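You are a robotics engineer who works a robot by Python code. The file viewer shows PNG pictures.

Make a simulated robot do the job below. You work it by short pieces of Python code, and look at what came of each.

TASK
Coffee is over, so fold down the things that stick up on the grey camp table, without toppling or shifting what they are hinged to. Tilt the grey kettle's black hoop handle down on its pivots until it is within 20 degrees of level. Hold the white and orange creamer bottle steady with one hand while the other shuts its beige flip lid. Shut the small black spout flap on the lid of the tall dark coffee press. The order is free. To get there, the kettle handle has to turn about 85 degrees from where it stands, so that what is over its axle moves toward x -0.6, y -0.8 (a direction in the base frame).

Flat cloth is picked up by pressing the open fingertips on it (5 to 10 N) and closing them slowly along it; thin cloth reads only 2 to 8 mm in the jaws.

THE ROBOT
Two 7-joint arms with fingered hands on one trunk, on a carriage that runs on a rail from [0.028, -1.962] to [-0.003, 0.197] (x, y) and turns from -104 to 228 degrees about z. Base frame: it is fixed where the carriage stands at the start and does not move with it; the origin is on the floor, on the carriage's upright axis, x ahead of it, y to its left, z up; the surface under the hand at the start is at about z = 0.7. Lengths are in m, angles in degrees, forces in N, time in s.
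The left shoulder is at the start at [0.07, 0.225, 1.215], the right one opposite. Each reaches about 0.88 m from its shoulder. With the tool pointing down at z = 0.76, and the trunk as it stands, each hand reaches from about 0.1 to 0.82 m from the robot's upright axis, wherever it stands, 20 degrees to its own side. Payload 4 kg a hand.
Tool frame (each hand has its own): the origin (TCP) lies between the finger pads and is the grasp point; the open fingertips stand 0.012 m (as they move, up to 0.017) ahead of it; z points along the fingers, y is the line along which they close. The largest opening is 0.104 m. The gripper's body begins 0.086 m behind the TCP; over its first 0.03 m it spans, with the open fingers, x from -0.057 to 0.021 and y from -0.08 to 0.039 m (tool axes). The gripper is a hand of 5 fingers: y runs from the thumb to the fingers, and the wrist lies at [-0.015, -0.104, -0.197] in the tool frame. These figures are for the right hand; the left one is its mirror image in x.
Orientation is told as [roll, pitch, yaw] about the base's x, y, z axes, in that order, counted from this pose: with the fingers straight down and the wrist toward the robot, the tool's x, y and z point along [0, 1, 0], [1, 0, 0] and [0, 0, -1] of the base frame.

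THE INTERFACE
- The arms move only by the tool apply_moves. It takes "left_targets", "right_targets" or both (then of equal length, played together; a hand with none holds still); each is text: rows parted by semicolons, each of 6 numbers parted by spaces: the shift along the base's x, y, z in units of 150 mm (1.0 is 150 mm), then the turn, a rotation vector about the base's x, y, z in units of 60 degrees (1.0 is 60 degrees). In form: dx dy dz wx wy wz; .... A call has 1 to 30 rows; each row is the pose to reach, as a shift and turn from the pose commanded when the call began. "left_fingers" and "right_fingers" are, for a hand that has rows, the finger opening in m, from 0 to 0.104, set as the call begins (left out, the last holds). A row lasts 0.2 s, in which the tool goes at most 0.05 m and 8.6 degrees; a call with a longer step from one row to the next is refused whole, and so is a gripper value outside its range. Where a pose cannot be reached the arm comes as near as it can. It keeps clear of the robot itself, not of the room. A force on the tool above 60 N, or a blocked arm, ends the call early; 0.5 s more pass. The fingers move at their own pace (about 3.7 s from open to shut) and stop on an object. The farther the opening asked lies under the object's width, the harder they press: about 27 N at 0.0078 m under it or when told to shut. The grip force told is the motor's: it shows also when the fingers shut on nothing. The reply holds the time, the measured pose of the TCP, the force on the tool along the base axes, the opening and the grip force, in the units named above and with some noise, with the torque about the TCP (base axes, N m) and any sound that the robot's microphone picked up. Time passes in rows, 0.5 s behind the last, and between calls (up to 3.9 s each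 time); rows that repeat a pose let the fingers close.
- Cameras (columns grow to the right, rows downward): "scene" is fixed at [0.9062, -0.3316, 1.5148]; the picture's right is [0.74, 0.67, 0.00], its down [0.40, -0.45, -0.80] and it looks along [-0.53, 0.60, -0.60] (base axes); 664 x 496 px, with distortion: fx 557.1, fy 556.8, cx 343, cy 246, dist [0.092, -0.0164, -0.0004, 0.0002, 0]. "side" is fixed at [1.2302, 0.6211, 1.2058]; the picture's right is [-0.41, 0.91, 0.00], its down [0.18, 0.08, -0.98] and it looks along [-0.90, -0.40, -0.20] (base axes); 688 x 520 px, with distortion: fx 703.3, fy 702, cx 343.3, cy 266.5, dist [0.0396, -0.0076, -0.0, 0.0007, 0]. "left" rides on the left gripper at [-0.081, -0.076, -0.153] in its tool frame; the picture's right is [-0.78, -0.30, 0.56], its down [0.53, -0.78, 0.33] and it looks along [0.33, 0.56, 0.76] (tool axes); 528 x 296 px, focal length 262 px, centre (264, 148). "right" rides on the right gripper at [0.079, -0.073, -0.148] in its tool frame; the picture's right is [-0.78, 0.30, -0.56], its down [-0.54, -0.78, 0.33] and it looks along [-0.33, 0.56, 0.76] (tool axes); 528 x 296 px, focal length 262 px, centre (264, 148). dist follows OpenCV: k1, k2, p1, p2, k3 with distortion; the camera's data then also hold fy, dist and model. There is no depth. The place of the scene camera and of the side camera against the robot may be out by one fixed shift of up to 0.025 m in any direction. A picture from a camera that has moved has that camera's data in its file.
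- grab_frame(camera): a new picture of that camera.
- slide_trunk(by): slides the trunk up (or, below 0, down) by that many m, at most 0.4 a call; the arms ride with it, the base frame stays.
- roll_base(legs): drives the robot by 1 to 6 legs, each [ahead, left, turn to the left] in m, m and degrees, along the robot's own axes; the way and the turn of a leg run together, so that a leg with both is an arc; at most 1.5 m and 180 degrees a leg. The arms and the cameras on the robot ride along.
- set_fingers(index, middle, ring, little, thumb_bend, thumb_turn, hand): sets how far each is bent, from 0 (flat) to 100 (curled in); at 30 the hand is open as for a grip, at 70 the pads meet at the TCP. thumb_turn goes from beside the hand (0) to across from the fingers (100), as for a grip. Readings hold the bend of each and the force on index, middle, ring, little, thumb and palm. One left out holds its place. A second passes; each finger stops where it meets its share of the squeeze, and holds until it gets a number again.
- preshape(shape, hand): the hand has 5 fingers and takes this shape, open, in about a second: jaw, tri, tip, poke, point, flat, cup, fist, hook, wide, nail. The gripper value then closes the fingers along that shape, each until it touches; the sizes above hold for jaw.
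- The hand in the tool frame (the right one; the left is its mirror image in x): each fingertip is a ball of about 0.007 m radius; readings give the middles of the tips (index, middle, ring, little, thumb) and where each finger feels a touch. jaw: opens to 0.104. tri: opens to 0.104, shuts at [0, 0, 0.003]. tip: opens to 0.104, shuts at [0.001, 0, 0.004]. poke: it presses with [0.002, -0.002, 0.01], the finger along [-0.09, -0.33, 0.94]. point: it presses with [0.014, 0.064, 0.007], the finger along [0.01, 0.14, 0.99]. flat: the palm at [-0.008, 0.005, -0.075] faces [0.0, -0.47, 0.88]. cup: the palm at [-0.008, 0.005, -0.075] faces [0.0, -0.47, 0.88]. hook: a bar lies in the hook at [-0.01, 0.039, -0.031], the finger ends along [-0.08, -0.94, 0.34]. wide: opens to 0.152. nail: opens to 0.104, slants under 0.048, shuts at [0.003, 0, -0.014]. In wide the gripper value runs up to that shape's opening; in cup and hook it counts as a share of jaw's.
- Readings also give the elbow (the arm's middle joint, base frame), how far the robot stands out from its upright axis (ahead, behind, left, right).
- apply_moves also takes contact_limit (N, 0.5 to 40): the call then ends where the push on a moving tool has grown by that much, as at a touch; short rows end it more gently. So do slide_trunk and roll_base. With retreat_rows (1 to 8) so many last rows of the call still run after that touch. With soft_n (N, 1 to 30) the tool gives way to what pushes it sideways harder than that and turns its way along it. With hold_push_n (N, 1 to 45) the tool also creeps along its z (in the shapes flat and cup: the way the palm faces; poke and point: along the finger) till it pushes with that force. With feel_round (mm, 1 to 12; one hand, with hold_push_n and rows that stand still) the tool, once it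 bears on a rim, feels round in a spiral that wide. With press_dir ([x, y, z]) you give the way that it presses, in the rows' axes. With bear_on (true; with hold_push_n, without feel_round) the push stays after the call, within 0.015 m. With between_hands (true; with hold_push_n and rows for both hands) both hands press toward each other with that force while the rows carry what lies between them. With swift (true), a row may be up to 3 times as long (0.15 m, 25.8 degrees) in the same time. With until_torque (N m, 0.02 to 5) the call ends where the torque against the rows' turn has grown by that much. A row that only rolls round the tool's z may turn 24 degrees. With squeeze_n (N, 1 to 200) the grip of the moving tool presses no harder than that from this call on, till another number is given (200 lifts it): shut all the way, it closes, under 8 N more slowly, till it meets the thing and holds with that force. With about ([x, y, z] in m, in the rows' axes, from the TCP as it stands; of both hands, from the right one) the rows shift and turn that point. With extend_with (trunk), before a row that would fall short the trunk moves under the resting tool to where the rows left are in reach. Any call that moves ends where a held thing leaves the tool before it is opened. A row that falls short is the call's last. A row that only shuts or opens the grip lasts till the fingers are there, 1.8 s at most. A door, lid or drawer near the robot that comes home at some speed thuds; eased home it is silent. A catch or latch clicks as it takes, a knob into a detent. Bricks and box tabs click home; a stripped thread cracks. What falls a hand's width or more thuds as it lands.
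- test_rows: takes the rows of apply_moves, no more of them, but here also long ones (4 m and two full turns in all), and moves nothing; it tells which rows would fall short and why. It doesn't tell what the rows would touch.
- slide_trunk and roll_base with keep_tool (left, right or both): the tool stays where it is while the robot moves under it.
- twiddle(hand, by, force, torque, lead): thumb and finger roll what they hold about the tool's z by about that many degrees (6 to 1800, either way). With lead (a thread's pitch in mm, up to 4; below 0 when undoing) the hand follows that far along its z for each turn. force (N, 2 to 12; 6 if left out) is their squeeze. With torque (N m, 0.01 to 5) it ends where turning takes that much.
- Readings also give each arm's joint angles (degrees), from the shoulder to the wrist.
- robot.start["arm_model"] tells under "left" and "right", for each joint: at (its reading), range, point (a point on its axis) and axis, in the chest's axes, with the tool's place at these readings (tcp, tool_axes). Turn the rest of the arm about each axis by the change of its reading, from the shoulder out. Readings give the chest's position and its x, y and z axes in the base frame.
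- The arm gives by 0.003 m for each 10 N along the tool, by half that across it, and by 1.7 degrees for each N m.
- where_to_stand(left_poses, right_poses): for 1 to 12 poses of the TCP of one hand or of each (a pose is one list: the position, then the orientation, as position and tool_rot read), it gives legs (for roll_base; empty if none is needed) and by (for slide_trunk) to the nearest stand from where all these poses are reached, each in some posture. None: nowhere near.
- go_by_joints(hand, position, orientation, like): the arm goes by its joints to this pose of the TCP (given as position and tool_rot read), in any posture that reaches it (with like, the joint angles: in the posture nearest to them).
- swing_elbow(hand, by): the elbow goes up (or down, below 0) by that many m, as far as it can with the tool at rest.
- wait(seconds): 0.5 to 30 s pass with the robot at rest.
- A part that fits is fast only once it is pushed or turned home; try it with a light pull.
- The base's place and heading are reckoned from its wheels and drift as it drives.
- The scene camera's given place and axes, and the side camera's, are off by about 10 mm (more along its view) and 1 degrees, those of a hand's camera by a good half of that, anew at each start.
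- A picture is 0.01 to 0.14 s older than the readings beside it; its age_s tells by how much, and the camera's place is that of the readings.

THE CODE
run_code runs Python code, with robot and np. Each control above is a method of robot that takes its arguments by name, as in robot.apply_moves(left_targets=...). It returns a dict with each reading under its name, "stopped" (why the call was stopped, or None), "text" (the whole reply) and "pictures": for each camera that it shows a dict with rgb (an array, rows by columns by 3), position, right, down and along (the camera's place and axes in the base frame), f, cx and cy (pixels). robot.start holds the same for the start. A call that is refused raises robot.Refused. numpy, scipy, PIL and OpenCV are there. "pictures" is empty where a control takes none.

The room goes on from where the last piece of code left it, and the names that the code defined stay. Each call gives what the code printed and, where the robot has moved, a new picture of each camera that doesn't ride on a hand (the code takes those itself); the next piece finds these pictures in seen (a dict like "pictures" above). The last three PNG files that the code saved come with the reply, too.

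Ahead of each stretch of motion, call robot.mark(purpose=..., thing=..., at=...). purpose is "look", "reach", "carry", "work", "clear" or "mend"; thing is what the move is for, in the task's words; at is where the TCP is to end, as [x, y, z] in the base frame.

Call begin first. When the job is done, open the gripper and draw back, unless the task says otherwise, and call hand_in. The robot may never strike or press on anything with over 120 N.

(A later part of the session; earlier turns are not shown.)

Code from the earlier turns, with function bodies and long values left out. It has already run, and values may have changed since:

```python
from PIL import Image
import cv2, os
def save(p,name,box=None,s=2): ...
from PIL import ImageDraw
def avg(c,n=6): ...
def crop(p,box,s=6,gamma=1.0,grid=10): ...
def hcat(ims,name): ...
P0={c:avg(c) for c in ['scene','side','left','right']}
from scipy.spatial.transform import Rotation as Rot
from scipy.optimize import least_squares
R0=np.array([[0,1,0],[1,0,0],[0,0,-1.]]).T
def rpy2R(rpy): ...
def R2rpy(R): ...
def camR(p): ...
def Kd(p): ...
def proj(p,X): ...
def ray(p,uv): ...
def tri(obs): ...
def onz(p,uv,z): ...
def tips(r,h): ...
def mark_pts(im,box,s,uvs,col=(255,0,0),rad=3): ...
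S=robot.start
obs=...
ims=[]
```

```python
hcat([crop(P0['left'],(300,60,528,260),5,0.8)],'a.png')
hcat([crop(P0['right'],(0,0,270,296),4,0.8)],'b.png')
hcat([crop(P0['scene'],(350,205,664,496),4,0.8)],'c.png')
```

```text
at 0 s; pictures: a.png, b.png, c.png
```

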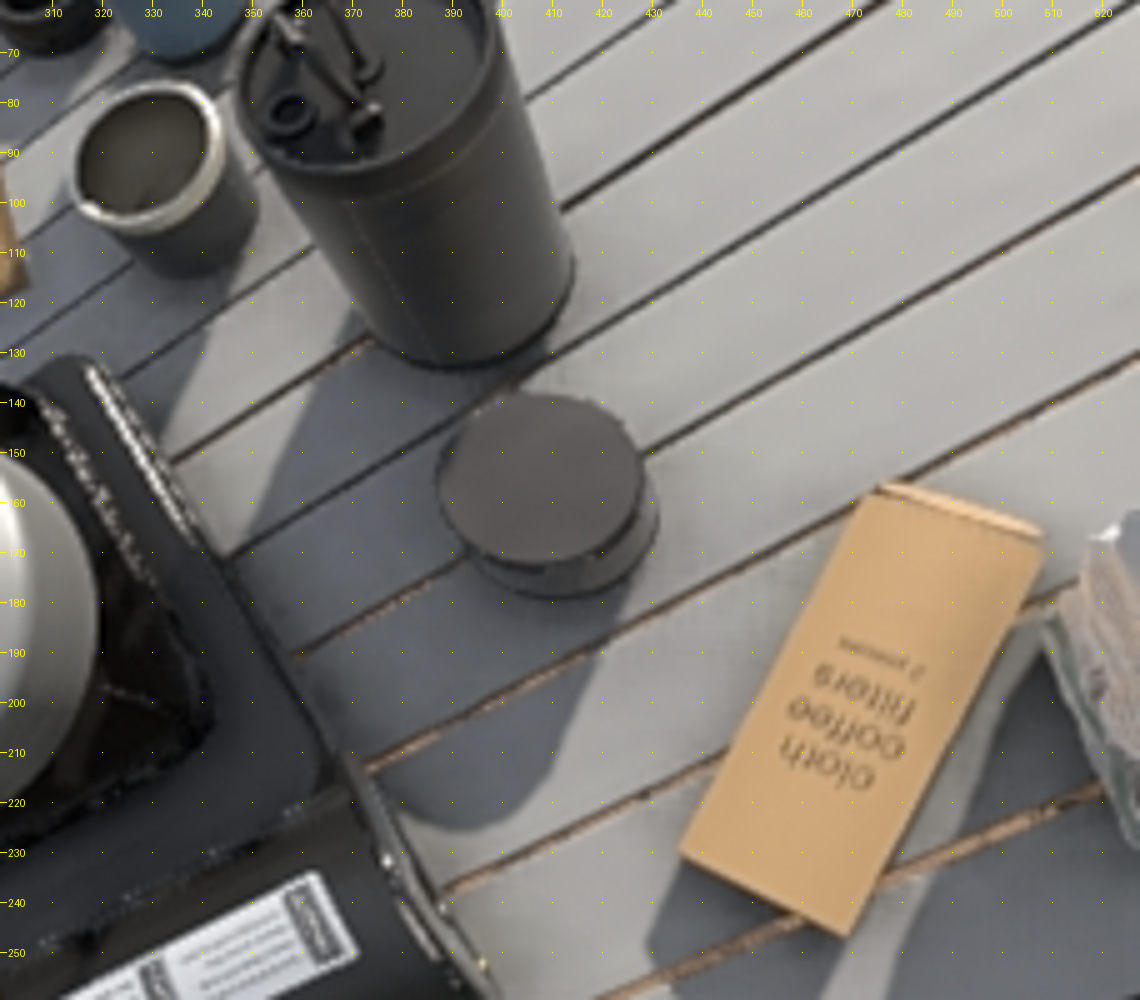

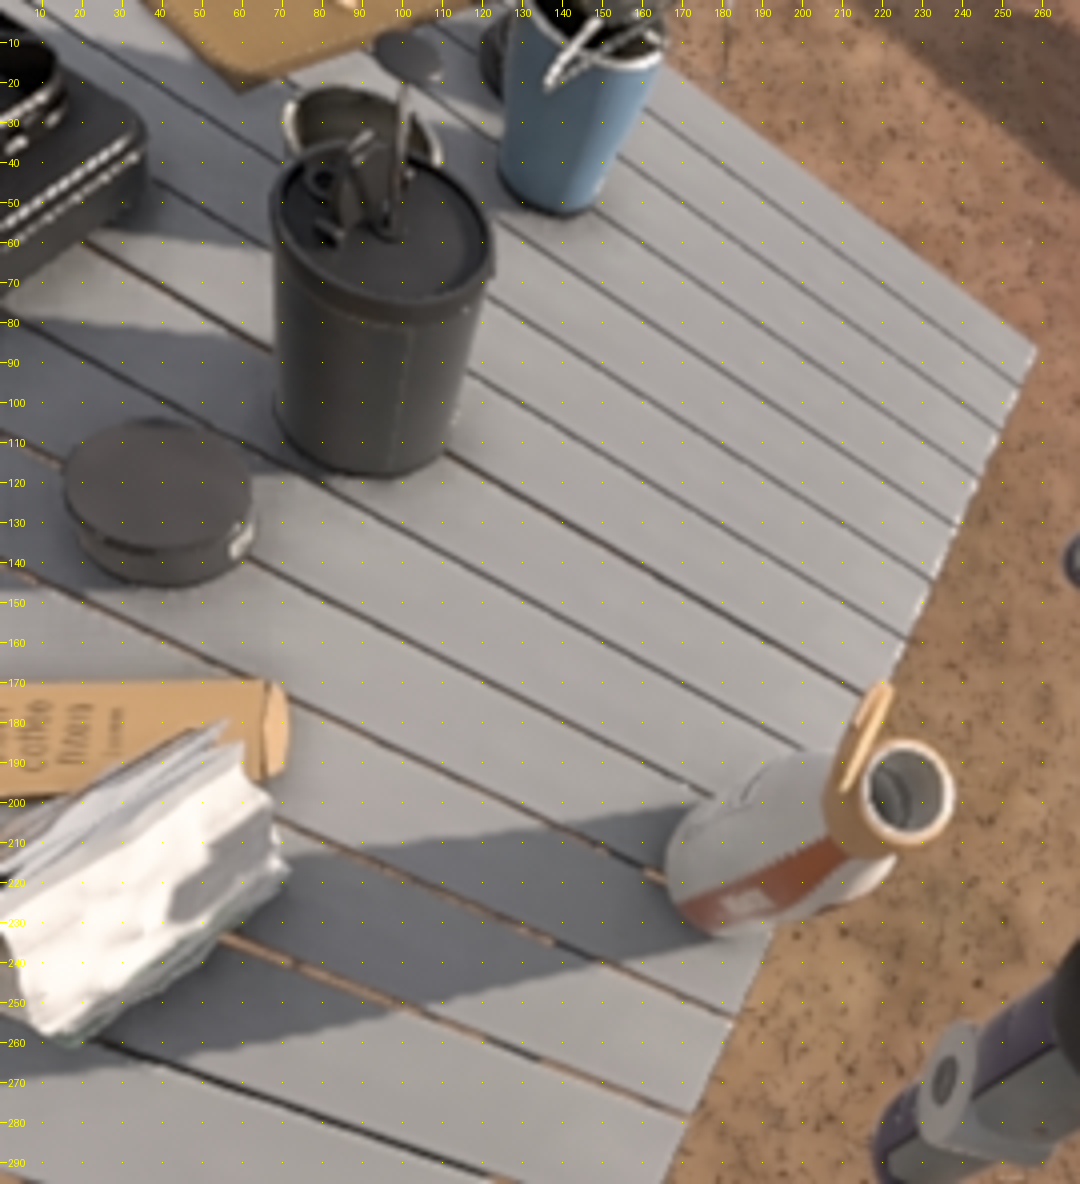

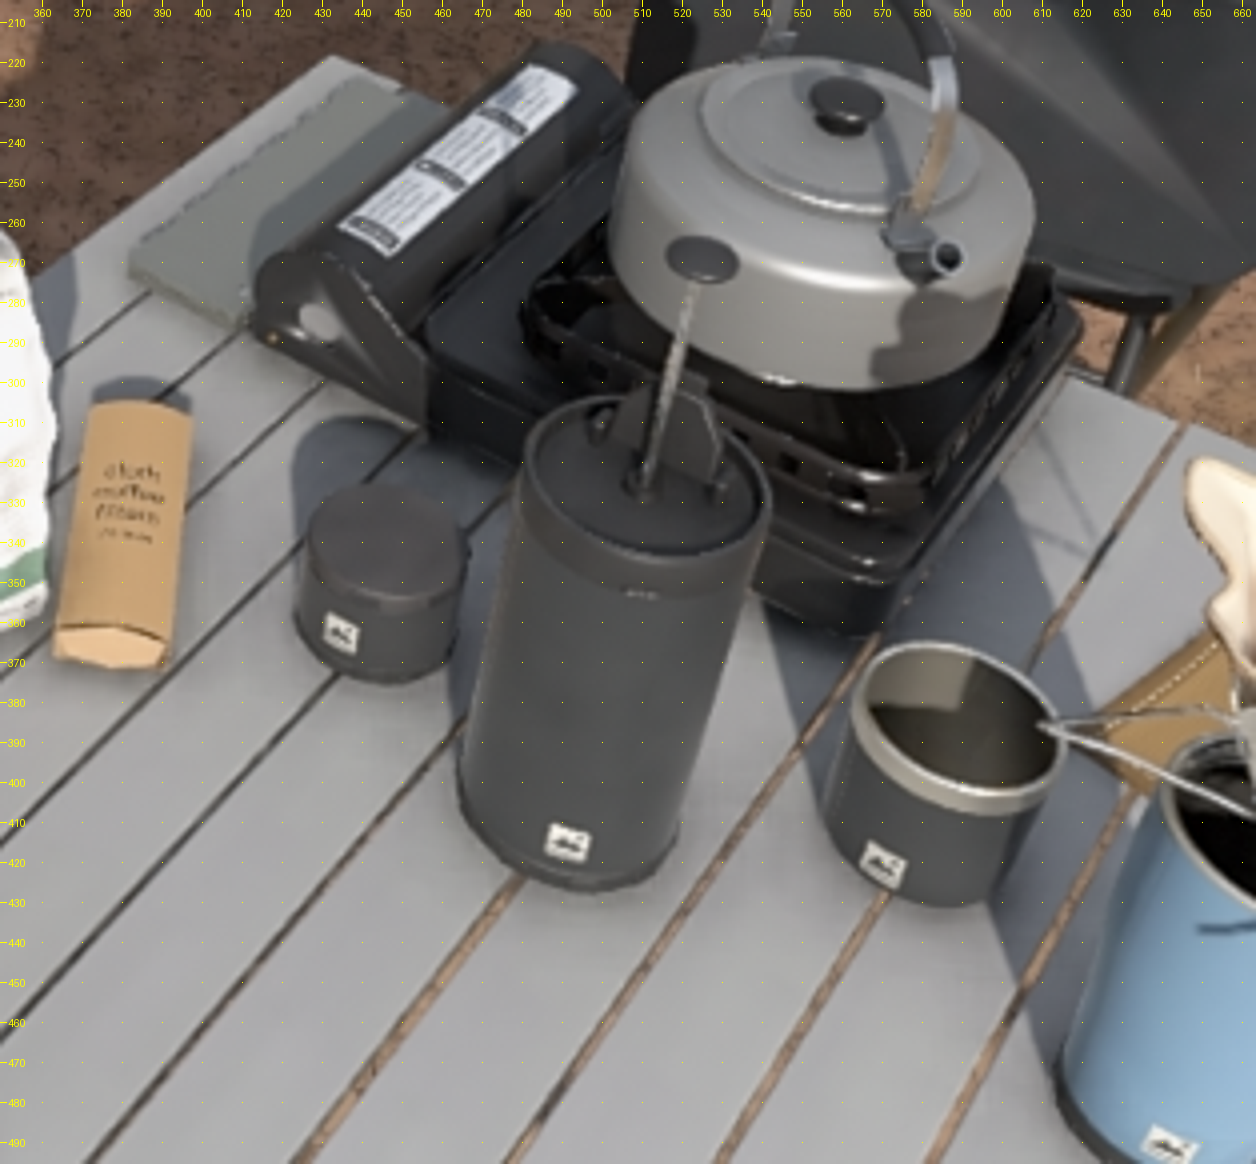

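```python
obs.update({
 'tin':{'scene':(446,339.8),'left':(407.5,155),'right':(39,120.5)},
 'cup':{'scene':(589.3,383.8),'left':(328.5,89.7)},
 'coffee':{'scene':(381.7,328.3),'left':(469,205),'right':(9,183)},
 'f1':{'scene':(391,365),'left':(474,157),'right':(66,170)},
 'f2':{'scene':(363.5,362),'left':(508.5,167.5),'right':(65.5,194.5)},
 'f3':{'scene':(371.8,305.5),'left':(468.8,246.8)},
 'f4':{'scene':(397.5,308),'left':(435.3,229.7)},
 'l1':{'scene':(433.8,260.8),'left':(371,250.5)},
 'l2':{'scene':(446.7,268.5),'left':(362.5,233.5)},
 'tinlogo':{'scene':(434.5,362.8),'right':(59.5,135)},
 'tcorner':{'scene':(173.5,416),'side':(191,423)},
 'spout':{'side':(297,461.8),'left':(357.7,82),'right':(80.3,44)},
 'bag1':{'scene':(327.5,243.5),'side':(332,318.5)},
 'bag2':{'scene':(350,266),'side':(293.5,328.5),'right':(57,182)},
})
OB=[]  # (cam, pic, uv, name or xyz, sigma)
for k,o in obs.items():
    for c,uv in o.items(): OB.append((c,P0[c],np.array(uv,float),k,2.0 if k.startswith('bag') else 0.8))
JAW=np.array([[0.006,0.059,0.003],[-0.011,0.059,0.004],[-0.028,0.06,0],[-0.043,0.057,-0.019],[0,-0.06,0.002]])
def mir(T,h): return np.array(T,float)*([-1,1,1] if h=='left' else [1,1,1])
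def addtips(c,p,r,h,uvs,sig=1.2):
    T=tips(r,h)
    for i,uv in uvs.items(): OB.append((c,p,np.array(uv,float),T[i],sig))
addtips('scene',P0['scene'],S,'right',{0:(302.5,153.5),1:(291.5,161),2:(278.5,163),3:(264.5,150),4:(226.5,123)})
addtips('scene',P0['scene'],S,'left',{0:(485.5,101.5),1:(491.5,99),2:(498,94),4:(424.3,82)})
addtips('side',P0['side'],S,'right',{0:(154,100.5),1:(141.5,102.5),2:(131,99),4:(206.5,103.5)})
addtips('side',P0['side'],S,'left',{0:(470.5,157),1:(487,160),2:(504,155.5),3:(523.5,133.5)})
addtips('left',P0['left'],S,'left',{0:(252,129.5),1:(238,140.5),2:(219.5,148.5),4:(300,285)},2)
addtips('right',P0['right'],S,'right',{0:(274,138),1:(288,148.3),2:(304.5,155.5),4:(233,290)},2.5)
CN=['scene','side','left','right']
CAL={c:np.zeros(6) for c in CN}
def fix(c,p,x=None):
    x=CAL[c] if x is None else x
    M=camR(p); q=dict(p)
    q['position']=np.array(p['position'])+M.T@x[3:]
    M2=Rot.from_rotvec(x[:3]).as_matrix()@M
    q['right'],q['down'],q['along']=M2
    return q
PT={}
def bundle(verbose=True):
    names=sorted({o[3] for o in OB if isinstance(o[3],str)})
    X0=[PT[n] if n in PT else tri([(fix(o[0],o[1]),o[2]) for o in OB if isinstance(o[3],str) and o[3]==n])[0] for n in names]
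    x0=np.concatenate([CAL[c] for c in CN]+X0)
    groups={}
    for i,o in enumerate(OB): groups.setdefault((o[0],id(o[1])),[]).append(i)
    def res(x,raw=False):
        pts=dict(zip(names,x[24:].reshape(-1,3)));out=np.zeros((len(OB),2))
        for (c,_),ii in groups.items():
            k=CN.index(c);q=fix(c,OB[ii[0]][1],x[6*k:6*k+6])
            X=np.array([pts[OB[i][3]] if isinstance(OB[i][3],str) else OB[i][3] for i in ii])
            out[ii]=proj(q,X)-np.array([OB[i][2] for i in ii])
        if raw:return out
        out=out/np.array([o[4] for o in OB])[:,None]
        pri=np.concatenate([[.014]*3+[.014]*3]*2+[[.009]*3+[.004]*3]*2)
        return np.concatenate([out.ravel(),x[:24]/pri])
    s=least_squares(res,x0,loss='soft_l1',f_scale=1.5,x_scale=0.01)
    for k,c in enumerate(CN): CAL[c]=s.x[6*k:6*k+6]; print(c,np.degrees(CAL[c][:3]).round(2),CAL[c][3:])
    cov=np.linalg.inv(s.jac.T@s.jac);sd=np.sqrt(np.diag(cov))[24:].reshape(-1,3)
    PT.update(dict(zip(names,s.x[24:].reshape(-1,3))))
    r=res(s.x,True)
    if verbose:
        for n,d in zip(names,sd):print(n,PT[n],d)
    print('rms',np.sqrt((r**2).mean()))
    for o,e in zip(OB,r):
        if np.linalg.norm(e)>2*o[4]:print('  big',o[0],o[3],e)
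bundle()
```

```text
scene [-0.01 -0.95  0.08] [-0.0097  0.0108  0.0054]
side [ 0.3  -0.55 -0.1 ] [-0.0146  0.0025  0.0252]
left [ 0.33  0.18 -1.02] [-0.0007  0.0007  0.0016]
right [-0.56 -0.01 -0.29] [ 0.0028 -0.0031 -0.016 ]
bag1 [0.3822 0.2212 0.9354] [0.0041 0.0026 0.0029]
bag2 [0.4526 0.1992 0.9381] [0.0024 0.0019 0.0024]
cmouth [ 0.5501 -0.0312  0.95  ] [0.0017 0.0012 0.0013]
coffee [0.4547 0.2964 0.7256] [0.0024 0.0019 0.0029]
ctab [0.5528 0.018  1.001 ] [0.0015 0.0011 0.0012]
cup [0.8086 0.3811 0.7775] [0.0024 0.0023 0.0029]
f1 [0.522  0.2386 0.7216] [0.0024 0.0018 0.0026]
f2 [0.4802 0.2108 0.7208] [0.0024 0.0018 0.0027]
f3 [0.3963 0.3384 0.7205] [0.0026 0.0021 0.0032]
f4 [0.4404 0.3667 0.7215] [0.0025 0.0021 0.0032]
flaptip [0.6912 0.3151 0.9351] [0.0016 0.0012 0.0013]
gripfar [0.5963 0.6224 0.9511] [0.0022 0.0012 0.0016]
gripnear [0.684  0.5511 0.9569] [0.0019 0.0011 0.0015]
kknob [0.6419 0.5849 0.8992] [0.0019 0.0011 0.0016]
knob [0.6911 0.2985 1.0015] [0.0014 0.0011 0.0012]
kpivfar [0.5926 0.6261 0.887 ] [0.002  0.0013 0.0017]
l1 [0.4467 0.4769 0.7827] [0.0023 0.0023 0.0031]
l2 [0.479  0.4763 0.78  ] [0.0023 0.0023 0.0031]
lidc [0.6919 0.2983 0.8937] [0.0018 0.0013 0.0014]
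postA [0.7152 0.3084 0.9003] [0.0018 0.0014 0.0015]
postB [0.6659 0.3102 0.8996] [0.0018 0.0013 0.0014]
spout [0.6915 0.3269 0.8945] [0.0019 0.0013 0.0015]
tcorner [ 0.301  -0.0766  0.697 ] [0.0036 0.002  0.0031]
tin [0.5759 0.3285 0.7546] [0.0023 0.0018 0.0025]
tinlogo [0.5789 0.2925 0.7251] [0.0025 0.0022 0.0031]
rms 0.6372997748161859
  big right lidc [2.0107 0.0636]
  big left postB [0.3437 1.8071]
at 0 s; pictures: none, as the robot has not moved
```

```python
F0={c:fix(c,P0[c]) for c in CN}
def onplane(p,uv,X0,n):
    o,v=ray(p,uv);return o+v*((X0-o)@n)/(v@n)
ka=PT['gripnear']-PT['gripfar'];ka[2]=0;ka/=np.linalg.norm(ka)
k2=PT['kknob']-PT['kpivfar'];k2[2]=0;print(ka,k2/np.linalg.norm(k2),np.linalg.norm(k2))
kn=np.array([ka[1],-ka[0],0]);print('fold dir',kn)
KC=np.array([*PT['kknob'][:2],PT['kpivfar'][2]])
for n in ['gripnear','gripfar','kpivfar']:
    d=PT[n]-KC;print(n,d@ka,d@kn,d[2])
for uv in [(561.5,439),(580,425),(600,416.5),(610,413.5),(620,411),(640,410),(655,412.5),(663,418),(541,510),(542,480),(548,456),(669,450),(667,475)]:
    d=onplane(F0['side'],uv,KC,kn)-KC;print('side',uv,round(d@ka,4),round(d[2],4))
for uv in [(231.5,187),(232,178),(234,168),(237,158),(240,151),(259,140),(269,147)]:
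    d=onplane(F0['left'],uv,KC,kn)-KC;print('left',uv,round(d@ka,4),round(d[2],4))
def circ(c,r,n=36,u=(1,0,0),v=(0,1,0)):
    t=np.linspace(0,2*np.pi,n,endpoint=False);return np.array(c)+r*(np.outer(np.cos(t),u)+np.outer(np.sin(t),v))
def over(F,c,box,s,X,g=1,rad=1.5,col=(255,0,0)):
    return mark_pts(crop(F[c],box,s,g),box,s,proj(F[c],X),rad=rad,col=col)
CM=PT['cmouth']
X=np.vstack([circ(CM,.0245),circ(CM-[0,0,.038],.026),circ([CM[0],CM[1],.83],.045),circ([CM[0],CM[1],.70],.04)])
hcat([over(F0,'scene',(245,315,345,496),4,X),over(F0,'side',(50,270,160,480),4,X),over(F0,'right',(150,155,250,250),5,X)],'a.png')
PC=np.array([.6912,.2984,.895])
X=np.vstack([circ(PC,.043),circ(PT['knob'],.0115),circ([PC[0],PC[1],.70],.046)])
hcat([over(F0,'scene',(455,255,560,435),4,X,.6),over(F0,'side',(215,330,330,520),4,X,.6),over(F0,'left',(335,20,420,140),5,X,.6)],'b.png')
```

```text
[ 0.7759 -0.6308  0.    ] [ 0.7675 -0.641   0.    ] 0.06424143736656678
fold dir [-0.6308 -0.7759  0.    ]
gripnear 0.05400330580988868 -0.00029950977982898496 0.06991055419778558
gripfar -0.0590146824532942 -0.00029950977982899044 0.06408296415060921
kpivfar -0.0642358766357083 -0.0008452382886420425 0.0
side (561.5, 439) 0.0538 0.0695
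side (580, 425) 0.0353 0.0773
side (600, 416.5) 0.0143 0.0801
side (610, 413.5) 0.0034 0.0805
side (620, 411) -0.0077 0.0805
side (640, 410) -0.0308 0.0769
side (655, 412.5) -0.0491 0.0711
side (663, 418) -0.0596 0.0641
side (541, 510) 0.0707 0.0142
side (542, 480) 0.0714 0.0396
side (548, 456) 0.0667 0.0584
side (669, 450) -0.0709 0.0326
side (667, 475) -0.0714 0.0093
left (231.5, 187) -0.0357 0.076
left (232, 178) -0.02 0.0811
left (234, 168) -0.0017 0.083
left (237, 158) 0.0176 0.0825
left (240, 151) 0.0321 0.0798
left (259, 140) 0.0702 0.035
left (269, 147) 0.068 -0.0027
at 0 s; pictures: a.png, b.png
```

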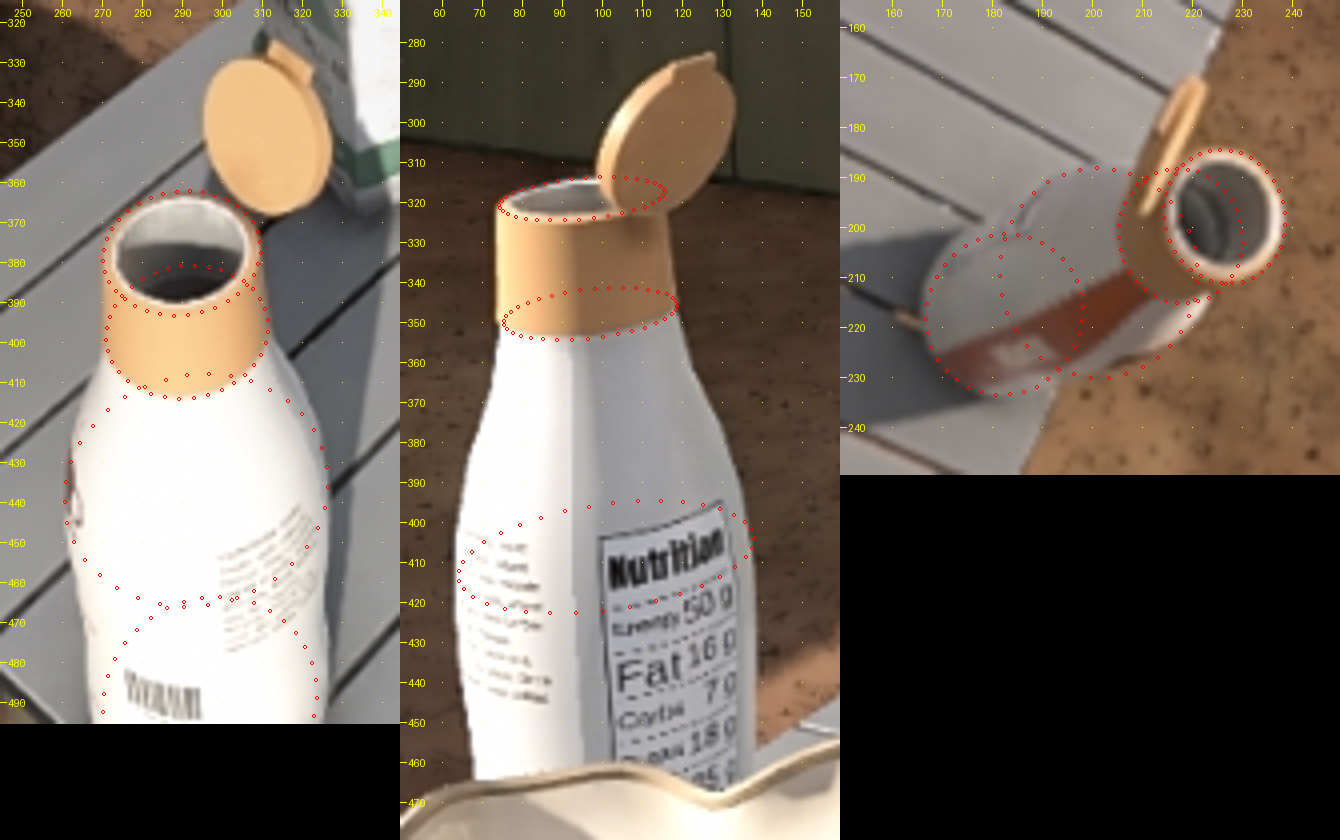

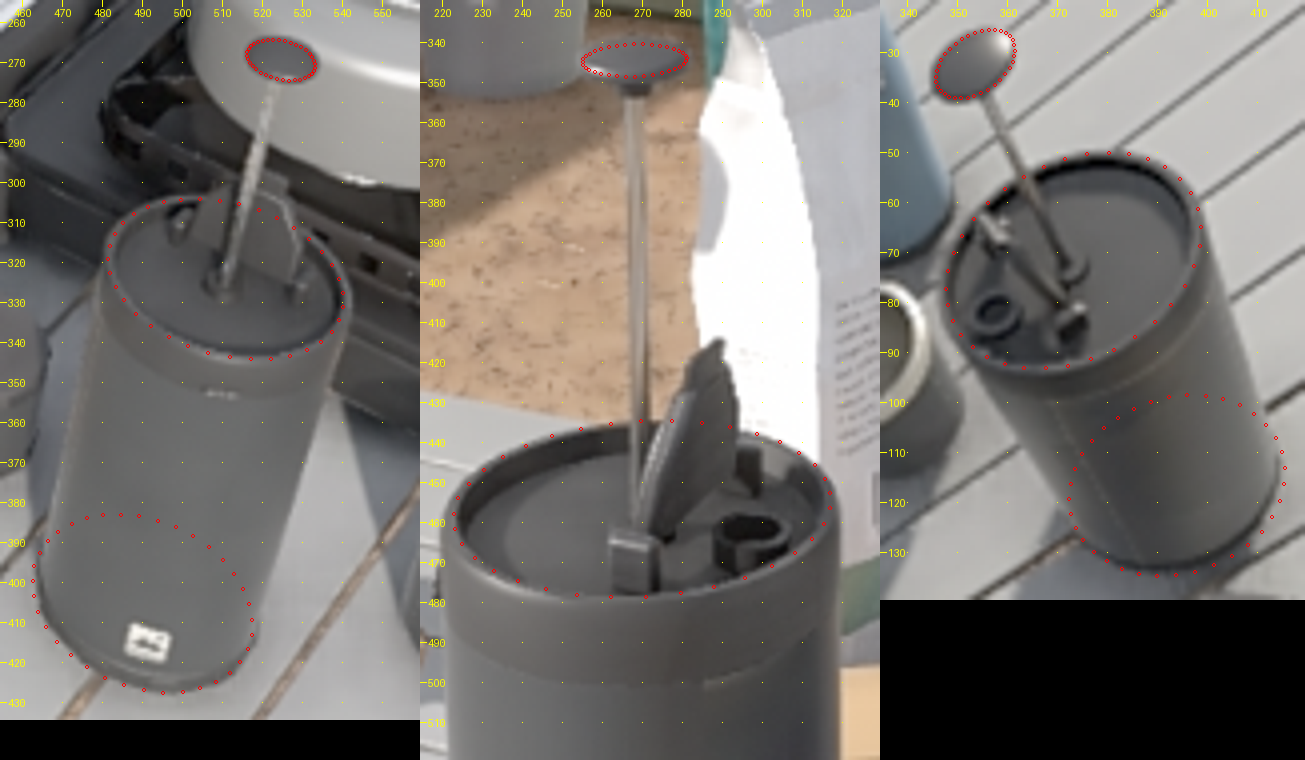

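```python
robot.mark(purpose="reach",thing="kettle's black hoop handle",at=[0.60,0.575,0.985])
r=robot.preshape(shape='point',hand='left')
print(r['text'])
P1={c:avg(c,4) for c in CN};F1={c:fix(c,P1[c]) for c in CN}
T=tips(r,'left')
hcat([over(F1,'scene',(410,0,530,125),6,T,rad=3),over(F1,'side',(445,20,565,175),5,T,rad=3)],'a.png')
hcat([over(F1,'left',(0,0,528,296),2.4,T,rad=3)],'b.png')
```

```text
time: 1.6
left_position: [0.4623, 0.4398, 1.1644]
left_tool_rot: [0.0, 0.0, 0.0]
left_contact_force: [-0.6, -0.2, 0.3]
left_moment: [0.01, 0.0, 0.04]
left_grip_width: 0.0002
left_gripper_force: 0.1
left_shape: point
left_bend: [26.0, 96.0, 98.0, 97.0, 100.0, 61.0]
left_finger forces: [0.0, 0.1, 0.0, 0.0, 0.0, 0.0]
left_fingertips: [[-0.0148, 0.0658, -0.0009], [0.0104, -0.0092, -0.0521], [0.0247, -0.0095, -0.0586], [0.0371, -0.01, -0.0632], [-0.0174, 0.0339, -0.0283]]
left_joint angles: [33.1, 79.4, 1.6, 113.3, 79.3, -92.0, 22.6]
left_elbow: [0.1208, 0.5601, 1.1733]
right_position: [0.4492, 0.0383, 1.2212]
right_tool_rot: [0.0, 0.1, 0.0]
right_contact_force: [0.5, -0.5, 0.4]
right_moment: [0.01, -0.02, 0.01]
right_grip_width: 0.1037
right_gripper_force: 0.0
right_shape: jaw
right_bend: [30.0, 30.0, 30.0, 30.0, 30.0, 97.0]
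right_finger forces: [0.0, 0.0, 0.0, 0.0, 0.0, 0.0]
right_fingertips: [[0.0056, 0.0579, 0.0033], [-0.0108, 0.0593, 0.0042], [-0.0276, 0.0581, -0.0001], [-0.0432, 0.0565, -0.019], [0.0004, -0.0598, 0.0021]]
right_joint angles: [108.9, 12.9, -71.7, 107.5, -103.3, 108.2, -90.4]
right_elbow: [0.3883, -0.2847, 1.3289]
trunk travel left (down, up): [-0.71, 0.23]
robot x, y, heading: [-0.0024, 0.0015, -0.1]
stands out: [0.538, 0.228, 0.629, 2.184]
chest position: [0.0009, 0.0006, 1.2148]
chest axes: [[1.0, 0.0, 0.0001], [0.0, 1.0, 0.0], [-0.0001, 0.0, 1.0]]
at 2 s; pictures: scene, side, a.png, b.png
```

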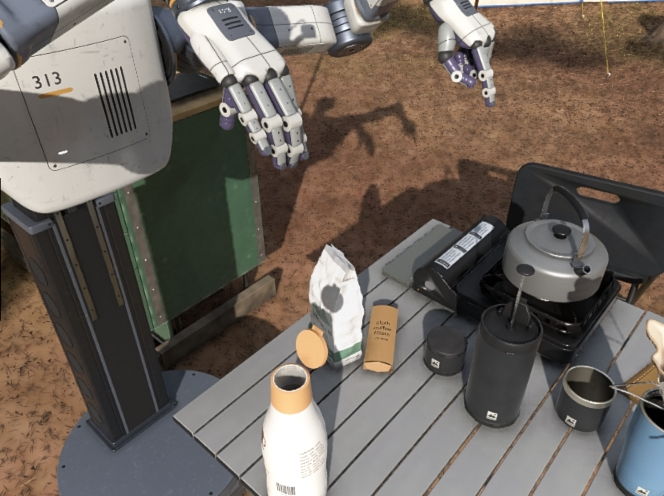

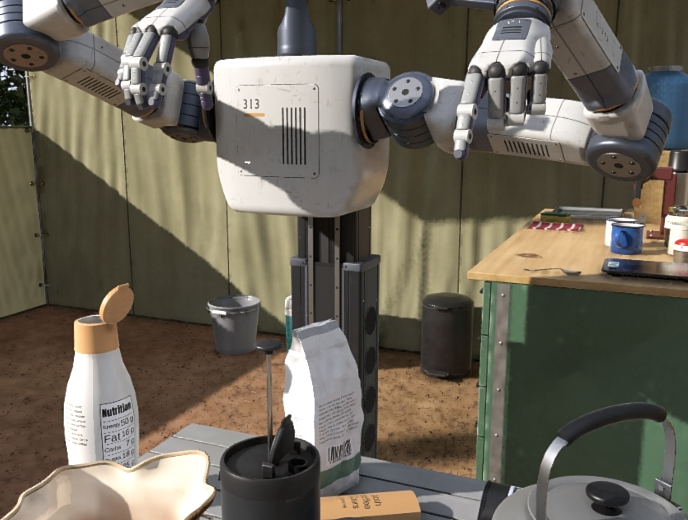

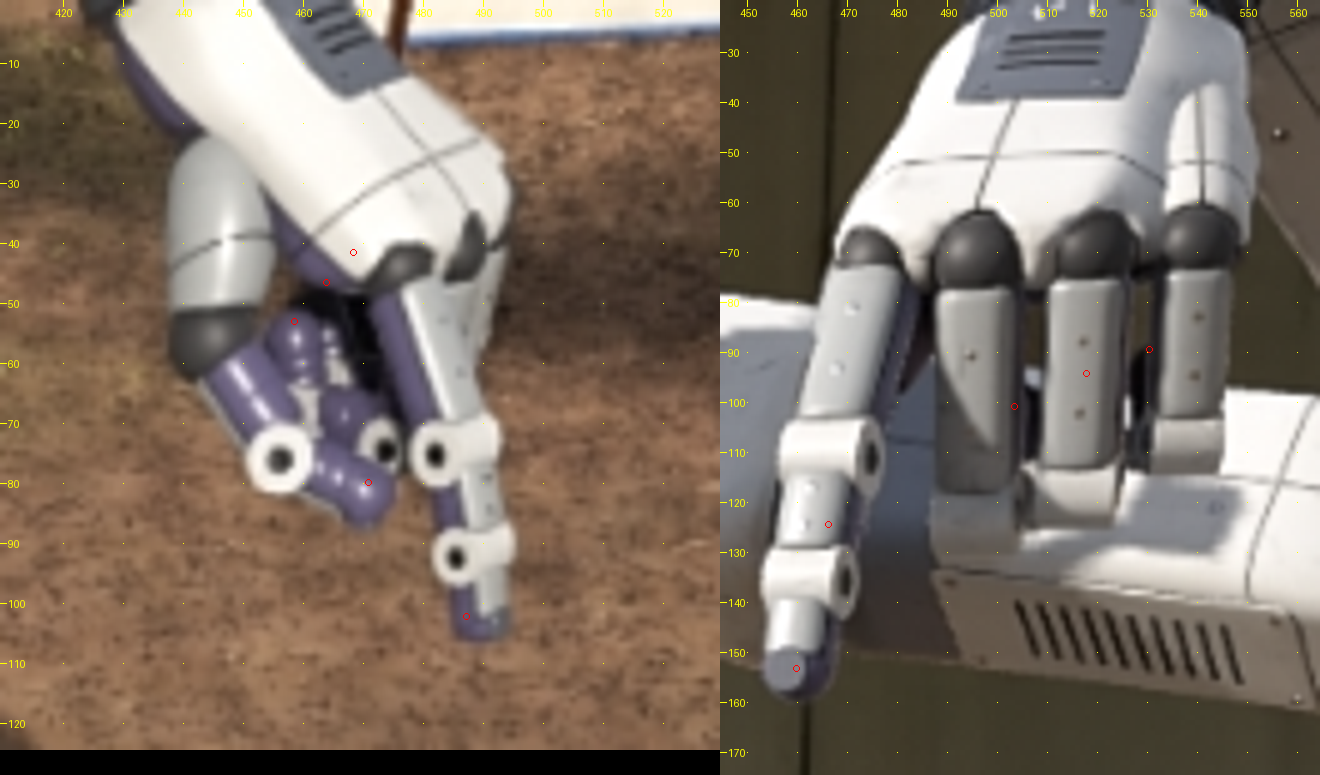

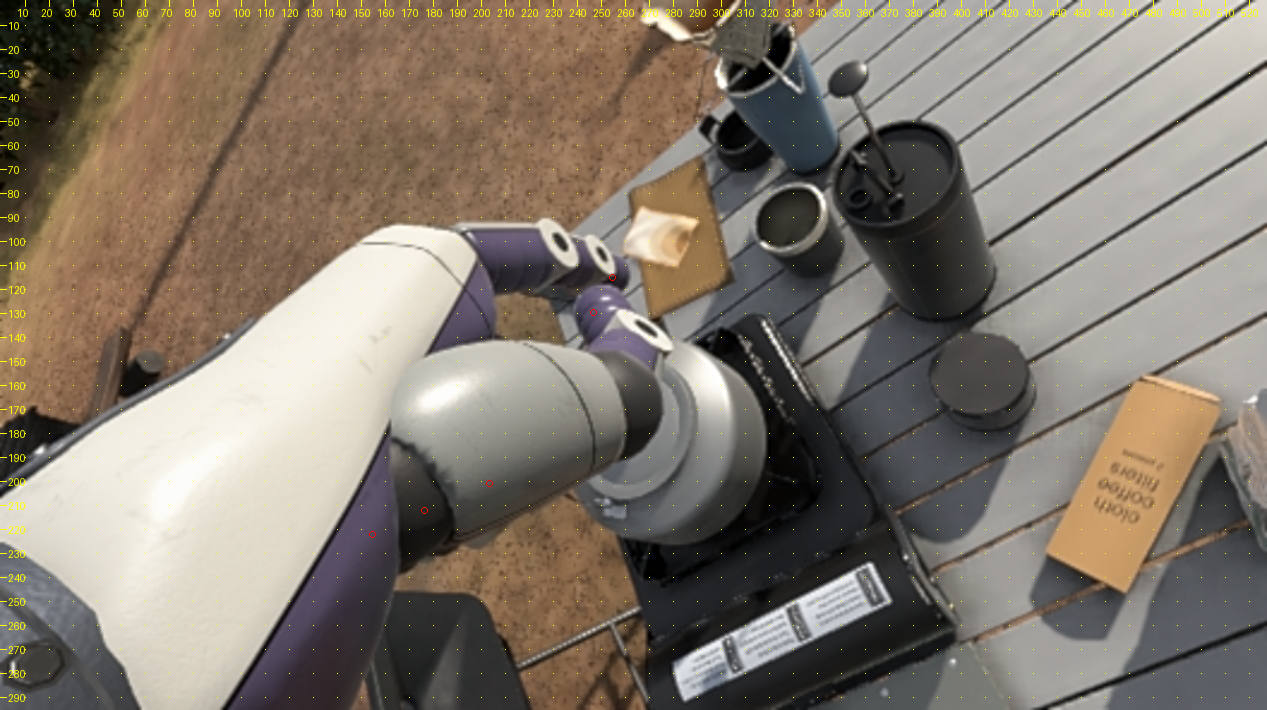

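```python
from scipy.spatial.transform import Slerp
from math import comb
TIP=np.array([-0.0143,0.0648,-0.0006])
CMD={'left':[np.array([0.4624,0.4398,1.1644]),rpy2R([0,0,0])],'right':[np.array([0.4493,0.0383,1.2212]),rpy2R([0,0,0])]}
Z=np.array([0,0,1.])
def rows(h,poses,base=None):
    p0,Ra=base or CMD[h]
    return '; '.join(' '.join('%.5f'%v for v in np.r_[(p-p0)/.15,np.degrees(Rot.from_matrix(R@Ra.T).as_rotvec())/60]) for p,R in poses)
def tp(tip,R): return (np.array(tip,float)-R@TIP,R)
def tipnow(): return CMD['left'][0]+CMD['left'][1]@TIP
def bez(C,t):
    C=np.array(C,float);n=len(C)-1
    return sum(comb(n,i)*np.outer(t**i*(1-t)**(n-i),C[i]) for i in range(n+1))
def curve(C,Ra,Rb,n,off=np.zeros(3),rspan=(0,1)):
    tt=np.linspace(0,1,400);B=bez(C,tt);L=np.r_[0,np.cumsum(np.linalg.norm(np.diff(B,axis=0),axis=1))]
    u=np.arange(1,n+1)/n;s=.25*u+.75*(3*u*u-2*u**3)
    Pp=bez(C,np.interp(s*L[-1],L,tt))
    Rs=Slerp([0,1],Rot.from_matrix([Ra,Rb]))(np.clip((s-rspan[0])/(rspan[1]-rspan[0]),0,1)).as_matrix()
    return [(p-R@off,R) for p,R in zip(Pp,Rs)]
def steps(h,poses):
    q=[tuple(CMD[h])]+poses
    return max(np.linalg.norm(a[0]-b[0]) for a,b in zip(q,q[1:])),max(np.degrees(Rot.from_matrix(a[1]@b[1].T).magnitude()) for a,b in zip(q,q[1:]))
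def show(r,hs=('left',)):
    print('t',r['time'],'stopped:',r['stopped'],[l for l in r['text'].split('\n') if not l.startswith(('left_','right_','time','trunk','robot x','stands','chest'))])
    for h in hs:
        print(h,'pos',r[h+'_position'],'rot',r[h+'_tool_rot'],'F',r[h+'_contact_force'],'M',r[h+'_moment'],'ff',r[h+'_finger forces'],'w',r[h+'_grip_width'],'\n  index',tips(r,h)[0],'q',r[h+'_joint angles'],'elbow',r[h+'_elbow'],'chest',r['chest position'])
        for k in r:
            if k.startswith(h) and k not in S: print('  ',k,r[k])
def go(left=None,right=None,**kw):
    a={}
    if left:a['left_targets']=rows('left',left)
    if right:a['right_targets']=rows('right',right)
    r=robot.apply_moves(**a,**kw)
    for h,ps in (('left',left),('right',right)):
        if ps:
            CMD[h]=[np.array(r[h+'_position']),rpy2R(r[h+'_tool_rot'])] if r['stopped'] else [ps[-1][0].copy(),ps[-1][1].copy()]
    show(r,[h for h,ps in (('left',left),('right',right)) if ps]);return r
RH=0.0815
def ktip(th,gap=0.016):
    t=np.radians(th);u=np.cos(t)*Z+np.sin(t)*kn;v=-np.sin(t)*Z+np.cos(t)*kn
    return KC+RH*u-gap*v
def kR(th): return rpy2R([0,8-18*np.clip(th/85,0,1),42])
k0=ktip(0,0.026)-[0,0,.001]
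t0=tipnow()
app=curve([t0,t0*.35+k0*.65+[0,0,.09],k0-kn*.012+[0,0,.085],k0],CMD['left'][1],kR(0),16,TIP,(0,.85))
print(steps('left',app))
for p,R in app:
    d=p+R@TIP-KC;print((p+R@TIP),round(d@kn,3))
arc=[tp(ktip(th),kR(th)) for th in np.linspace(0,85,13)]
print(robot.test_rows(left_targets=rows('left',app+arc))['text'])
```

```text
(np.float64(0.024971078768963692), np.float64(4.300840574383998))
[0.5316 0.4316 1.163 ] 0.189
[0.5388 0.4414 1.1594] 0.176
[0.5484 0.4545 1.1544] 0.16
[0.5599 0.4702 1.1476] 0.141
[0.5727 0.4878 1.139 ] 0.119
[0.5864 0.5065 1.1285] 0.096
[0.6005 0.5257 1.1159] 0.072
[0.6143 0.5445 1.1011] 0.049
[0.6272 0.5622 1.0842] 0.027
[0.6386 0.5777 1.0653] 0.008
[0.6477 0.5901 1.0451] -0.008
[0.6541 0.5989 1.0244] -0.019
[0.6577 0.6039 1.0048] -0.025
[0.6589 0.6058 0.988 ] -0.027
[0.6588 0.6057 0.9752] -0.027
[0.6583 0.6051 0.9675] -0.026
every row is in reach
left fingertips at the last pose, as now bent (base frame): [[0.592, 0.524, 0.911], [0.515, 0.486, 0.948], [0.503, 0.496, 0.955], [0.494, 0.505, 0.959], [0.568, 0.497, 0.932]]
at 2 s; pictures: scene, side
```

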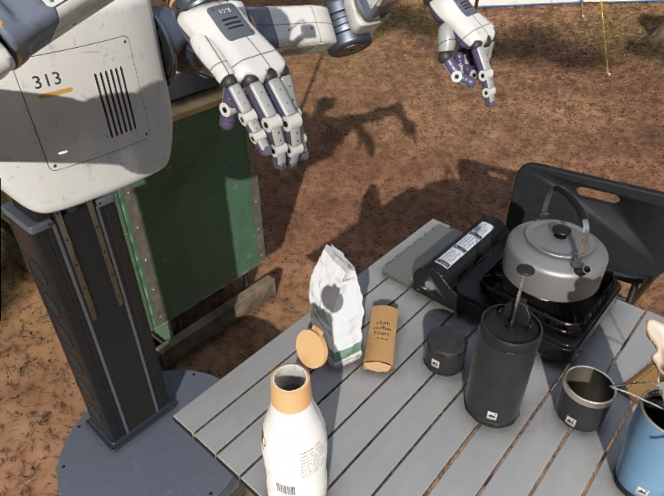

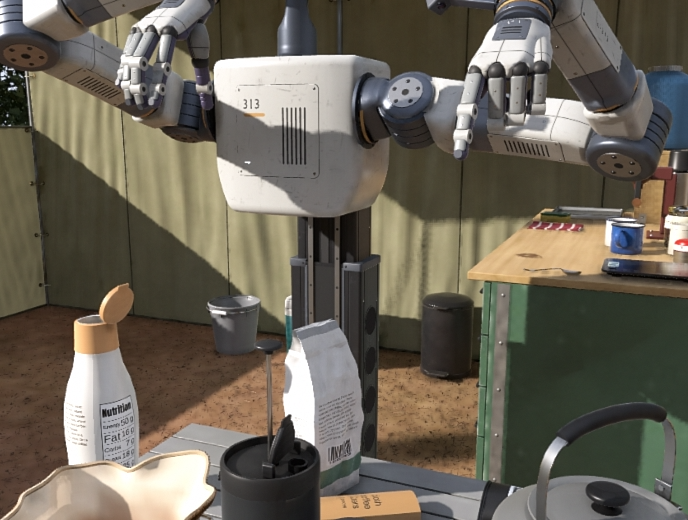

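```python
robot.mark(purpose="reach",thing="kettle's black hoop handle",at=app[-1][0].round(4).tolist())
r=go(left=app)
def look(n=3):
    P={c:avg(c,n) for c in CN};return P,{c:fix(c,P[c]) for c in CN}
P2,F2=look();r2=r
T=tips(r,'left')[[0,4]]
hcat([over(F2,'scene',(495,145,615,275),5,T,rad=3),over(F2,'side',(520,350,688,520),4,T,rad=3)],'a.png')
hcat([over(F2,'left',(0,0,528,296),2.4,np.vstack([T,PT['kknob'],KC+RH*Z]),rad=3)],'b.png')
```

```text
t 5.3 stopped: None ["left joints allow a turn about the tool's z of: [80.0, -80.0]"]
left pos [0.6004, 0.5733, 0.9745] rot [0.1, 8.1, 42.0] F [-0.3, 0.4, -0.5] M [0.01, -0.03, -0.03] ff [0.1, 0.1, 0.1, 0.1, 0.0, 0.0] w 0.0002 
  index [0.6557 0.6047 0.9656] q [48.0, 56.2, -24.6, 71.7, 40.8, -85.0, 37.4] elbow [0.2266, 0.5013, 1.095] chest [0.001, 0.0007, 1.2148]
   left joints allow a turn about the tool's z of [80.0, -80.0]
at 5 s; pictures: scene, side, a.png, b.png
```

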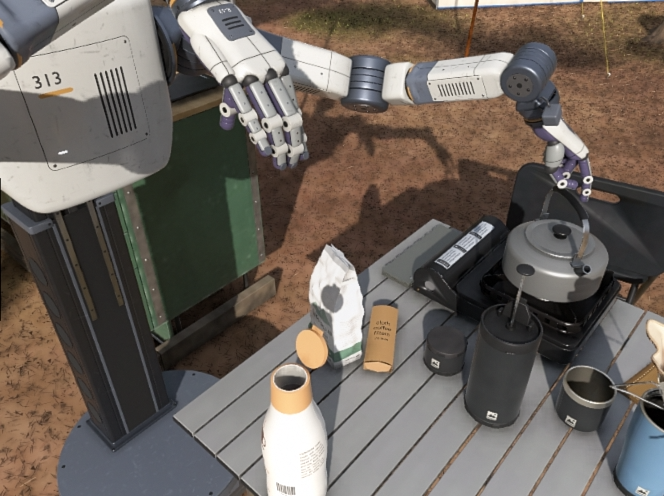

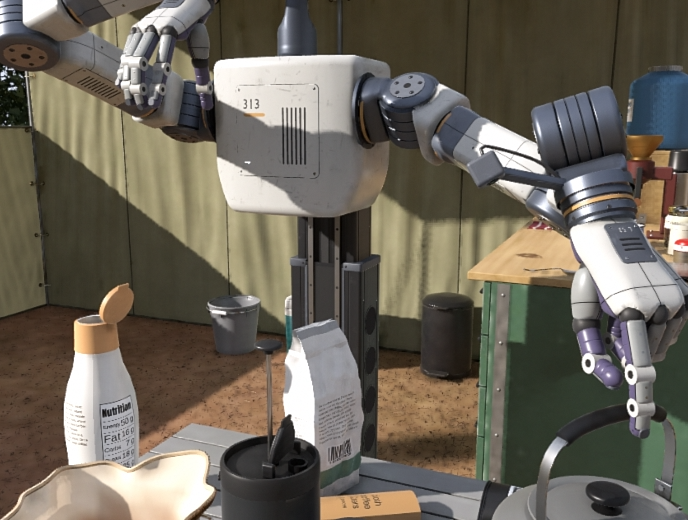

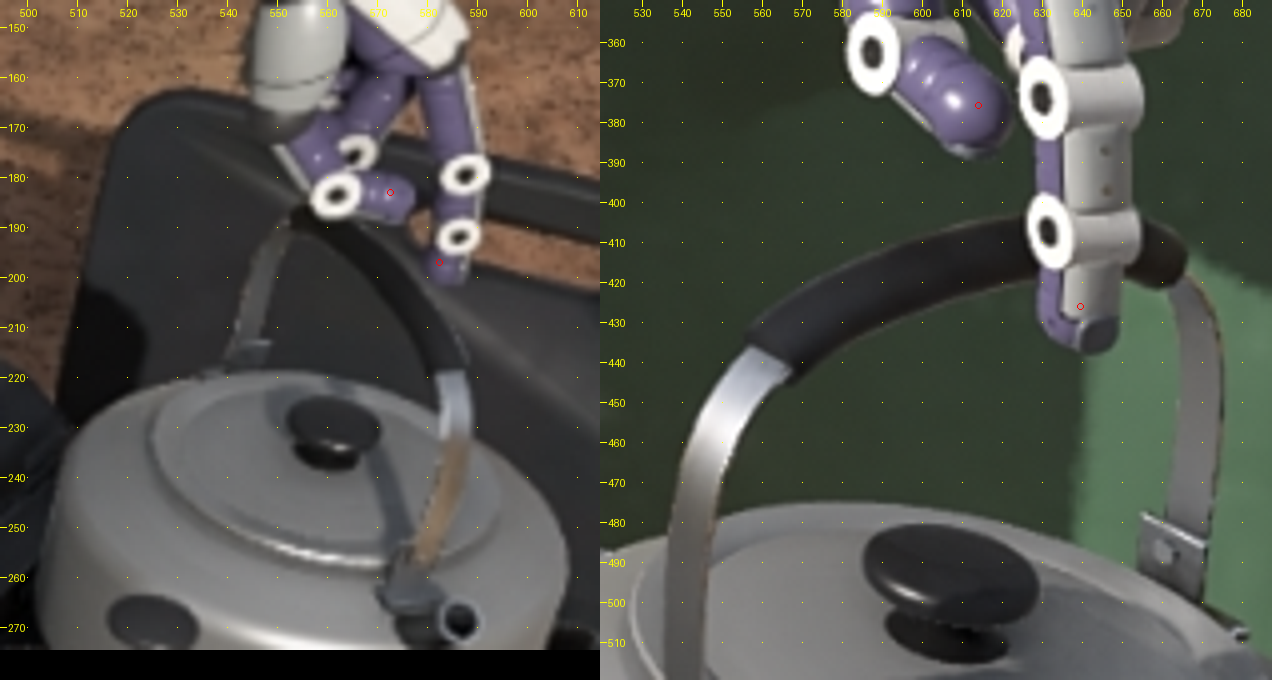

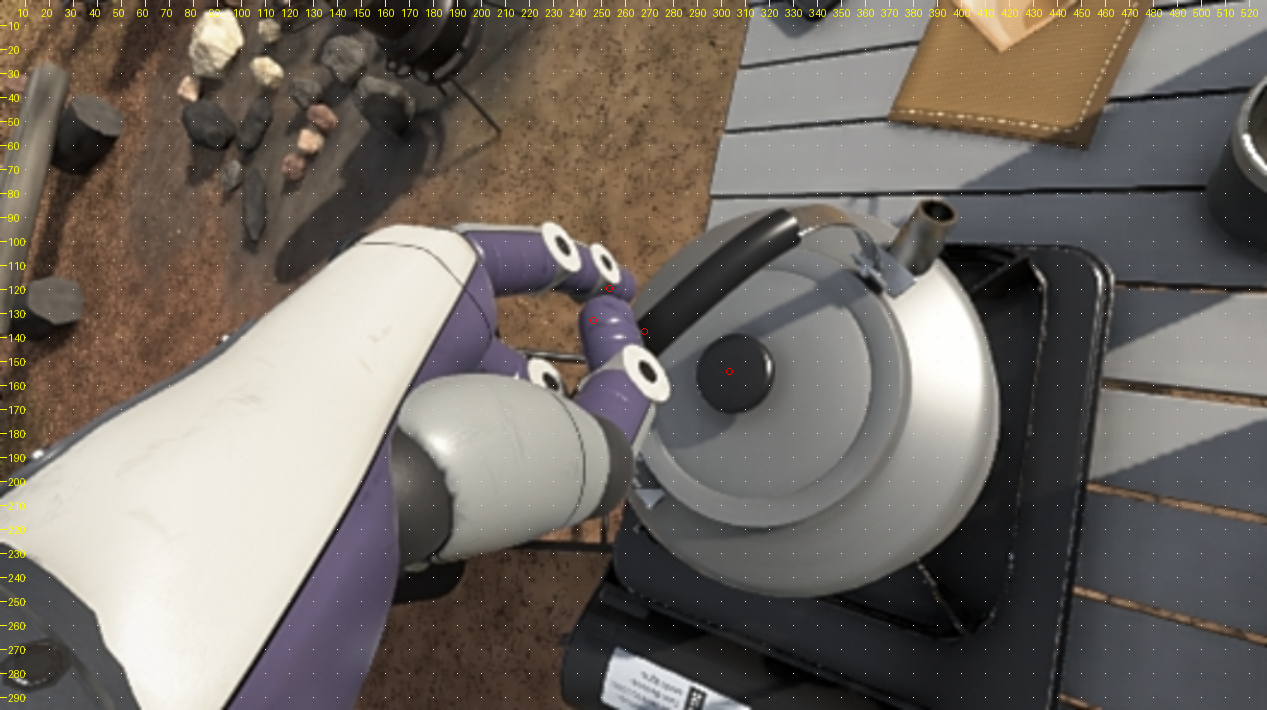

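```python
print(r['left_fingertips'])
TIP=np.array([-0.0138,0.0628,0.0003])
RH=0.081
arc=[tp(ktip(th),kR(th)) for th in np.linspace(0,45,10)]
robot.mark(purpose="work",thing="kettle's black hoop handle",at=tp(ktip(85),kR(85))[0].round(4).tolist())
r=go(left=arc,contact_limit=5)
P3,F3=look();r3=r
def hoop(th):
    t=np.radians(th);u=np.cos(t)*Z+np.sin(t)*kn
    return np.array([KC+a*ka+b*u for a,b in [(-.071,0),(-.071,.035),(-.0565,.067),(-.033,.077),(0,.081),(.033,.077),(.0565,.067),(.071,.035),(.071,0)]])
X=np.vstack([hoop(45),PT['kknob'],tipnow()])
hcat([over(F3,'scene',(475,165,615,305),5,X,rad=3),over(F3,'side',(490,360,688,520),4,X,rad=3)],'a.png')
hcat([over(F3,'left',(0,0,528,296),2.4,X,rad=3)],'b.png')
```

```text
[[-0.0137, 0.0627, 0.0], [0.0108, -0.0067, -0.0574], [0.0245, -0.0089, -0.0635], [0.0374, -0.01, -0.0671], [-0.0178, 0.0315, -0.0274]]
t 8.8 stopped: None ["left joints allow a turn about the tool's z of: [150.0, -140.0]"]
left pos [0.556, 0.5193, 0.9548] rot [0.1, -1.7, 42.3] F [1.2, -0.1, 0.6] M [0.02, -0.01, 0.01] ff [0.3, 0.1, 0.1, 0.0, 0.0, 0.0] w 0.0002 
  index [0.6116 0.5513 0.9566] q [28.6, 65.1, -22.0, 98.6, 36.4, -81.1, 58.7] elbow [0.1587, 0.5297, 1.0925] chest [0.0008, 0.0005, 1.2151]
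   left_touch [[-0.0143, 0.0611, 0.0052], None, None, None, None]
   left joints allow a turn about the tool's z of [150.0, -140.0]
at 9 s; pictures: scene, side, a.png, b.png
```

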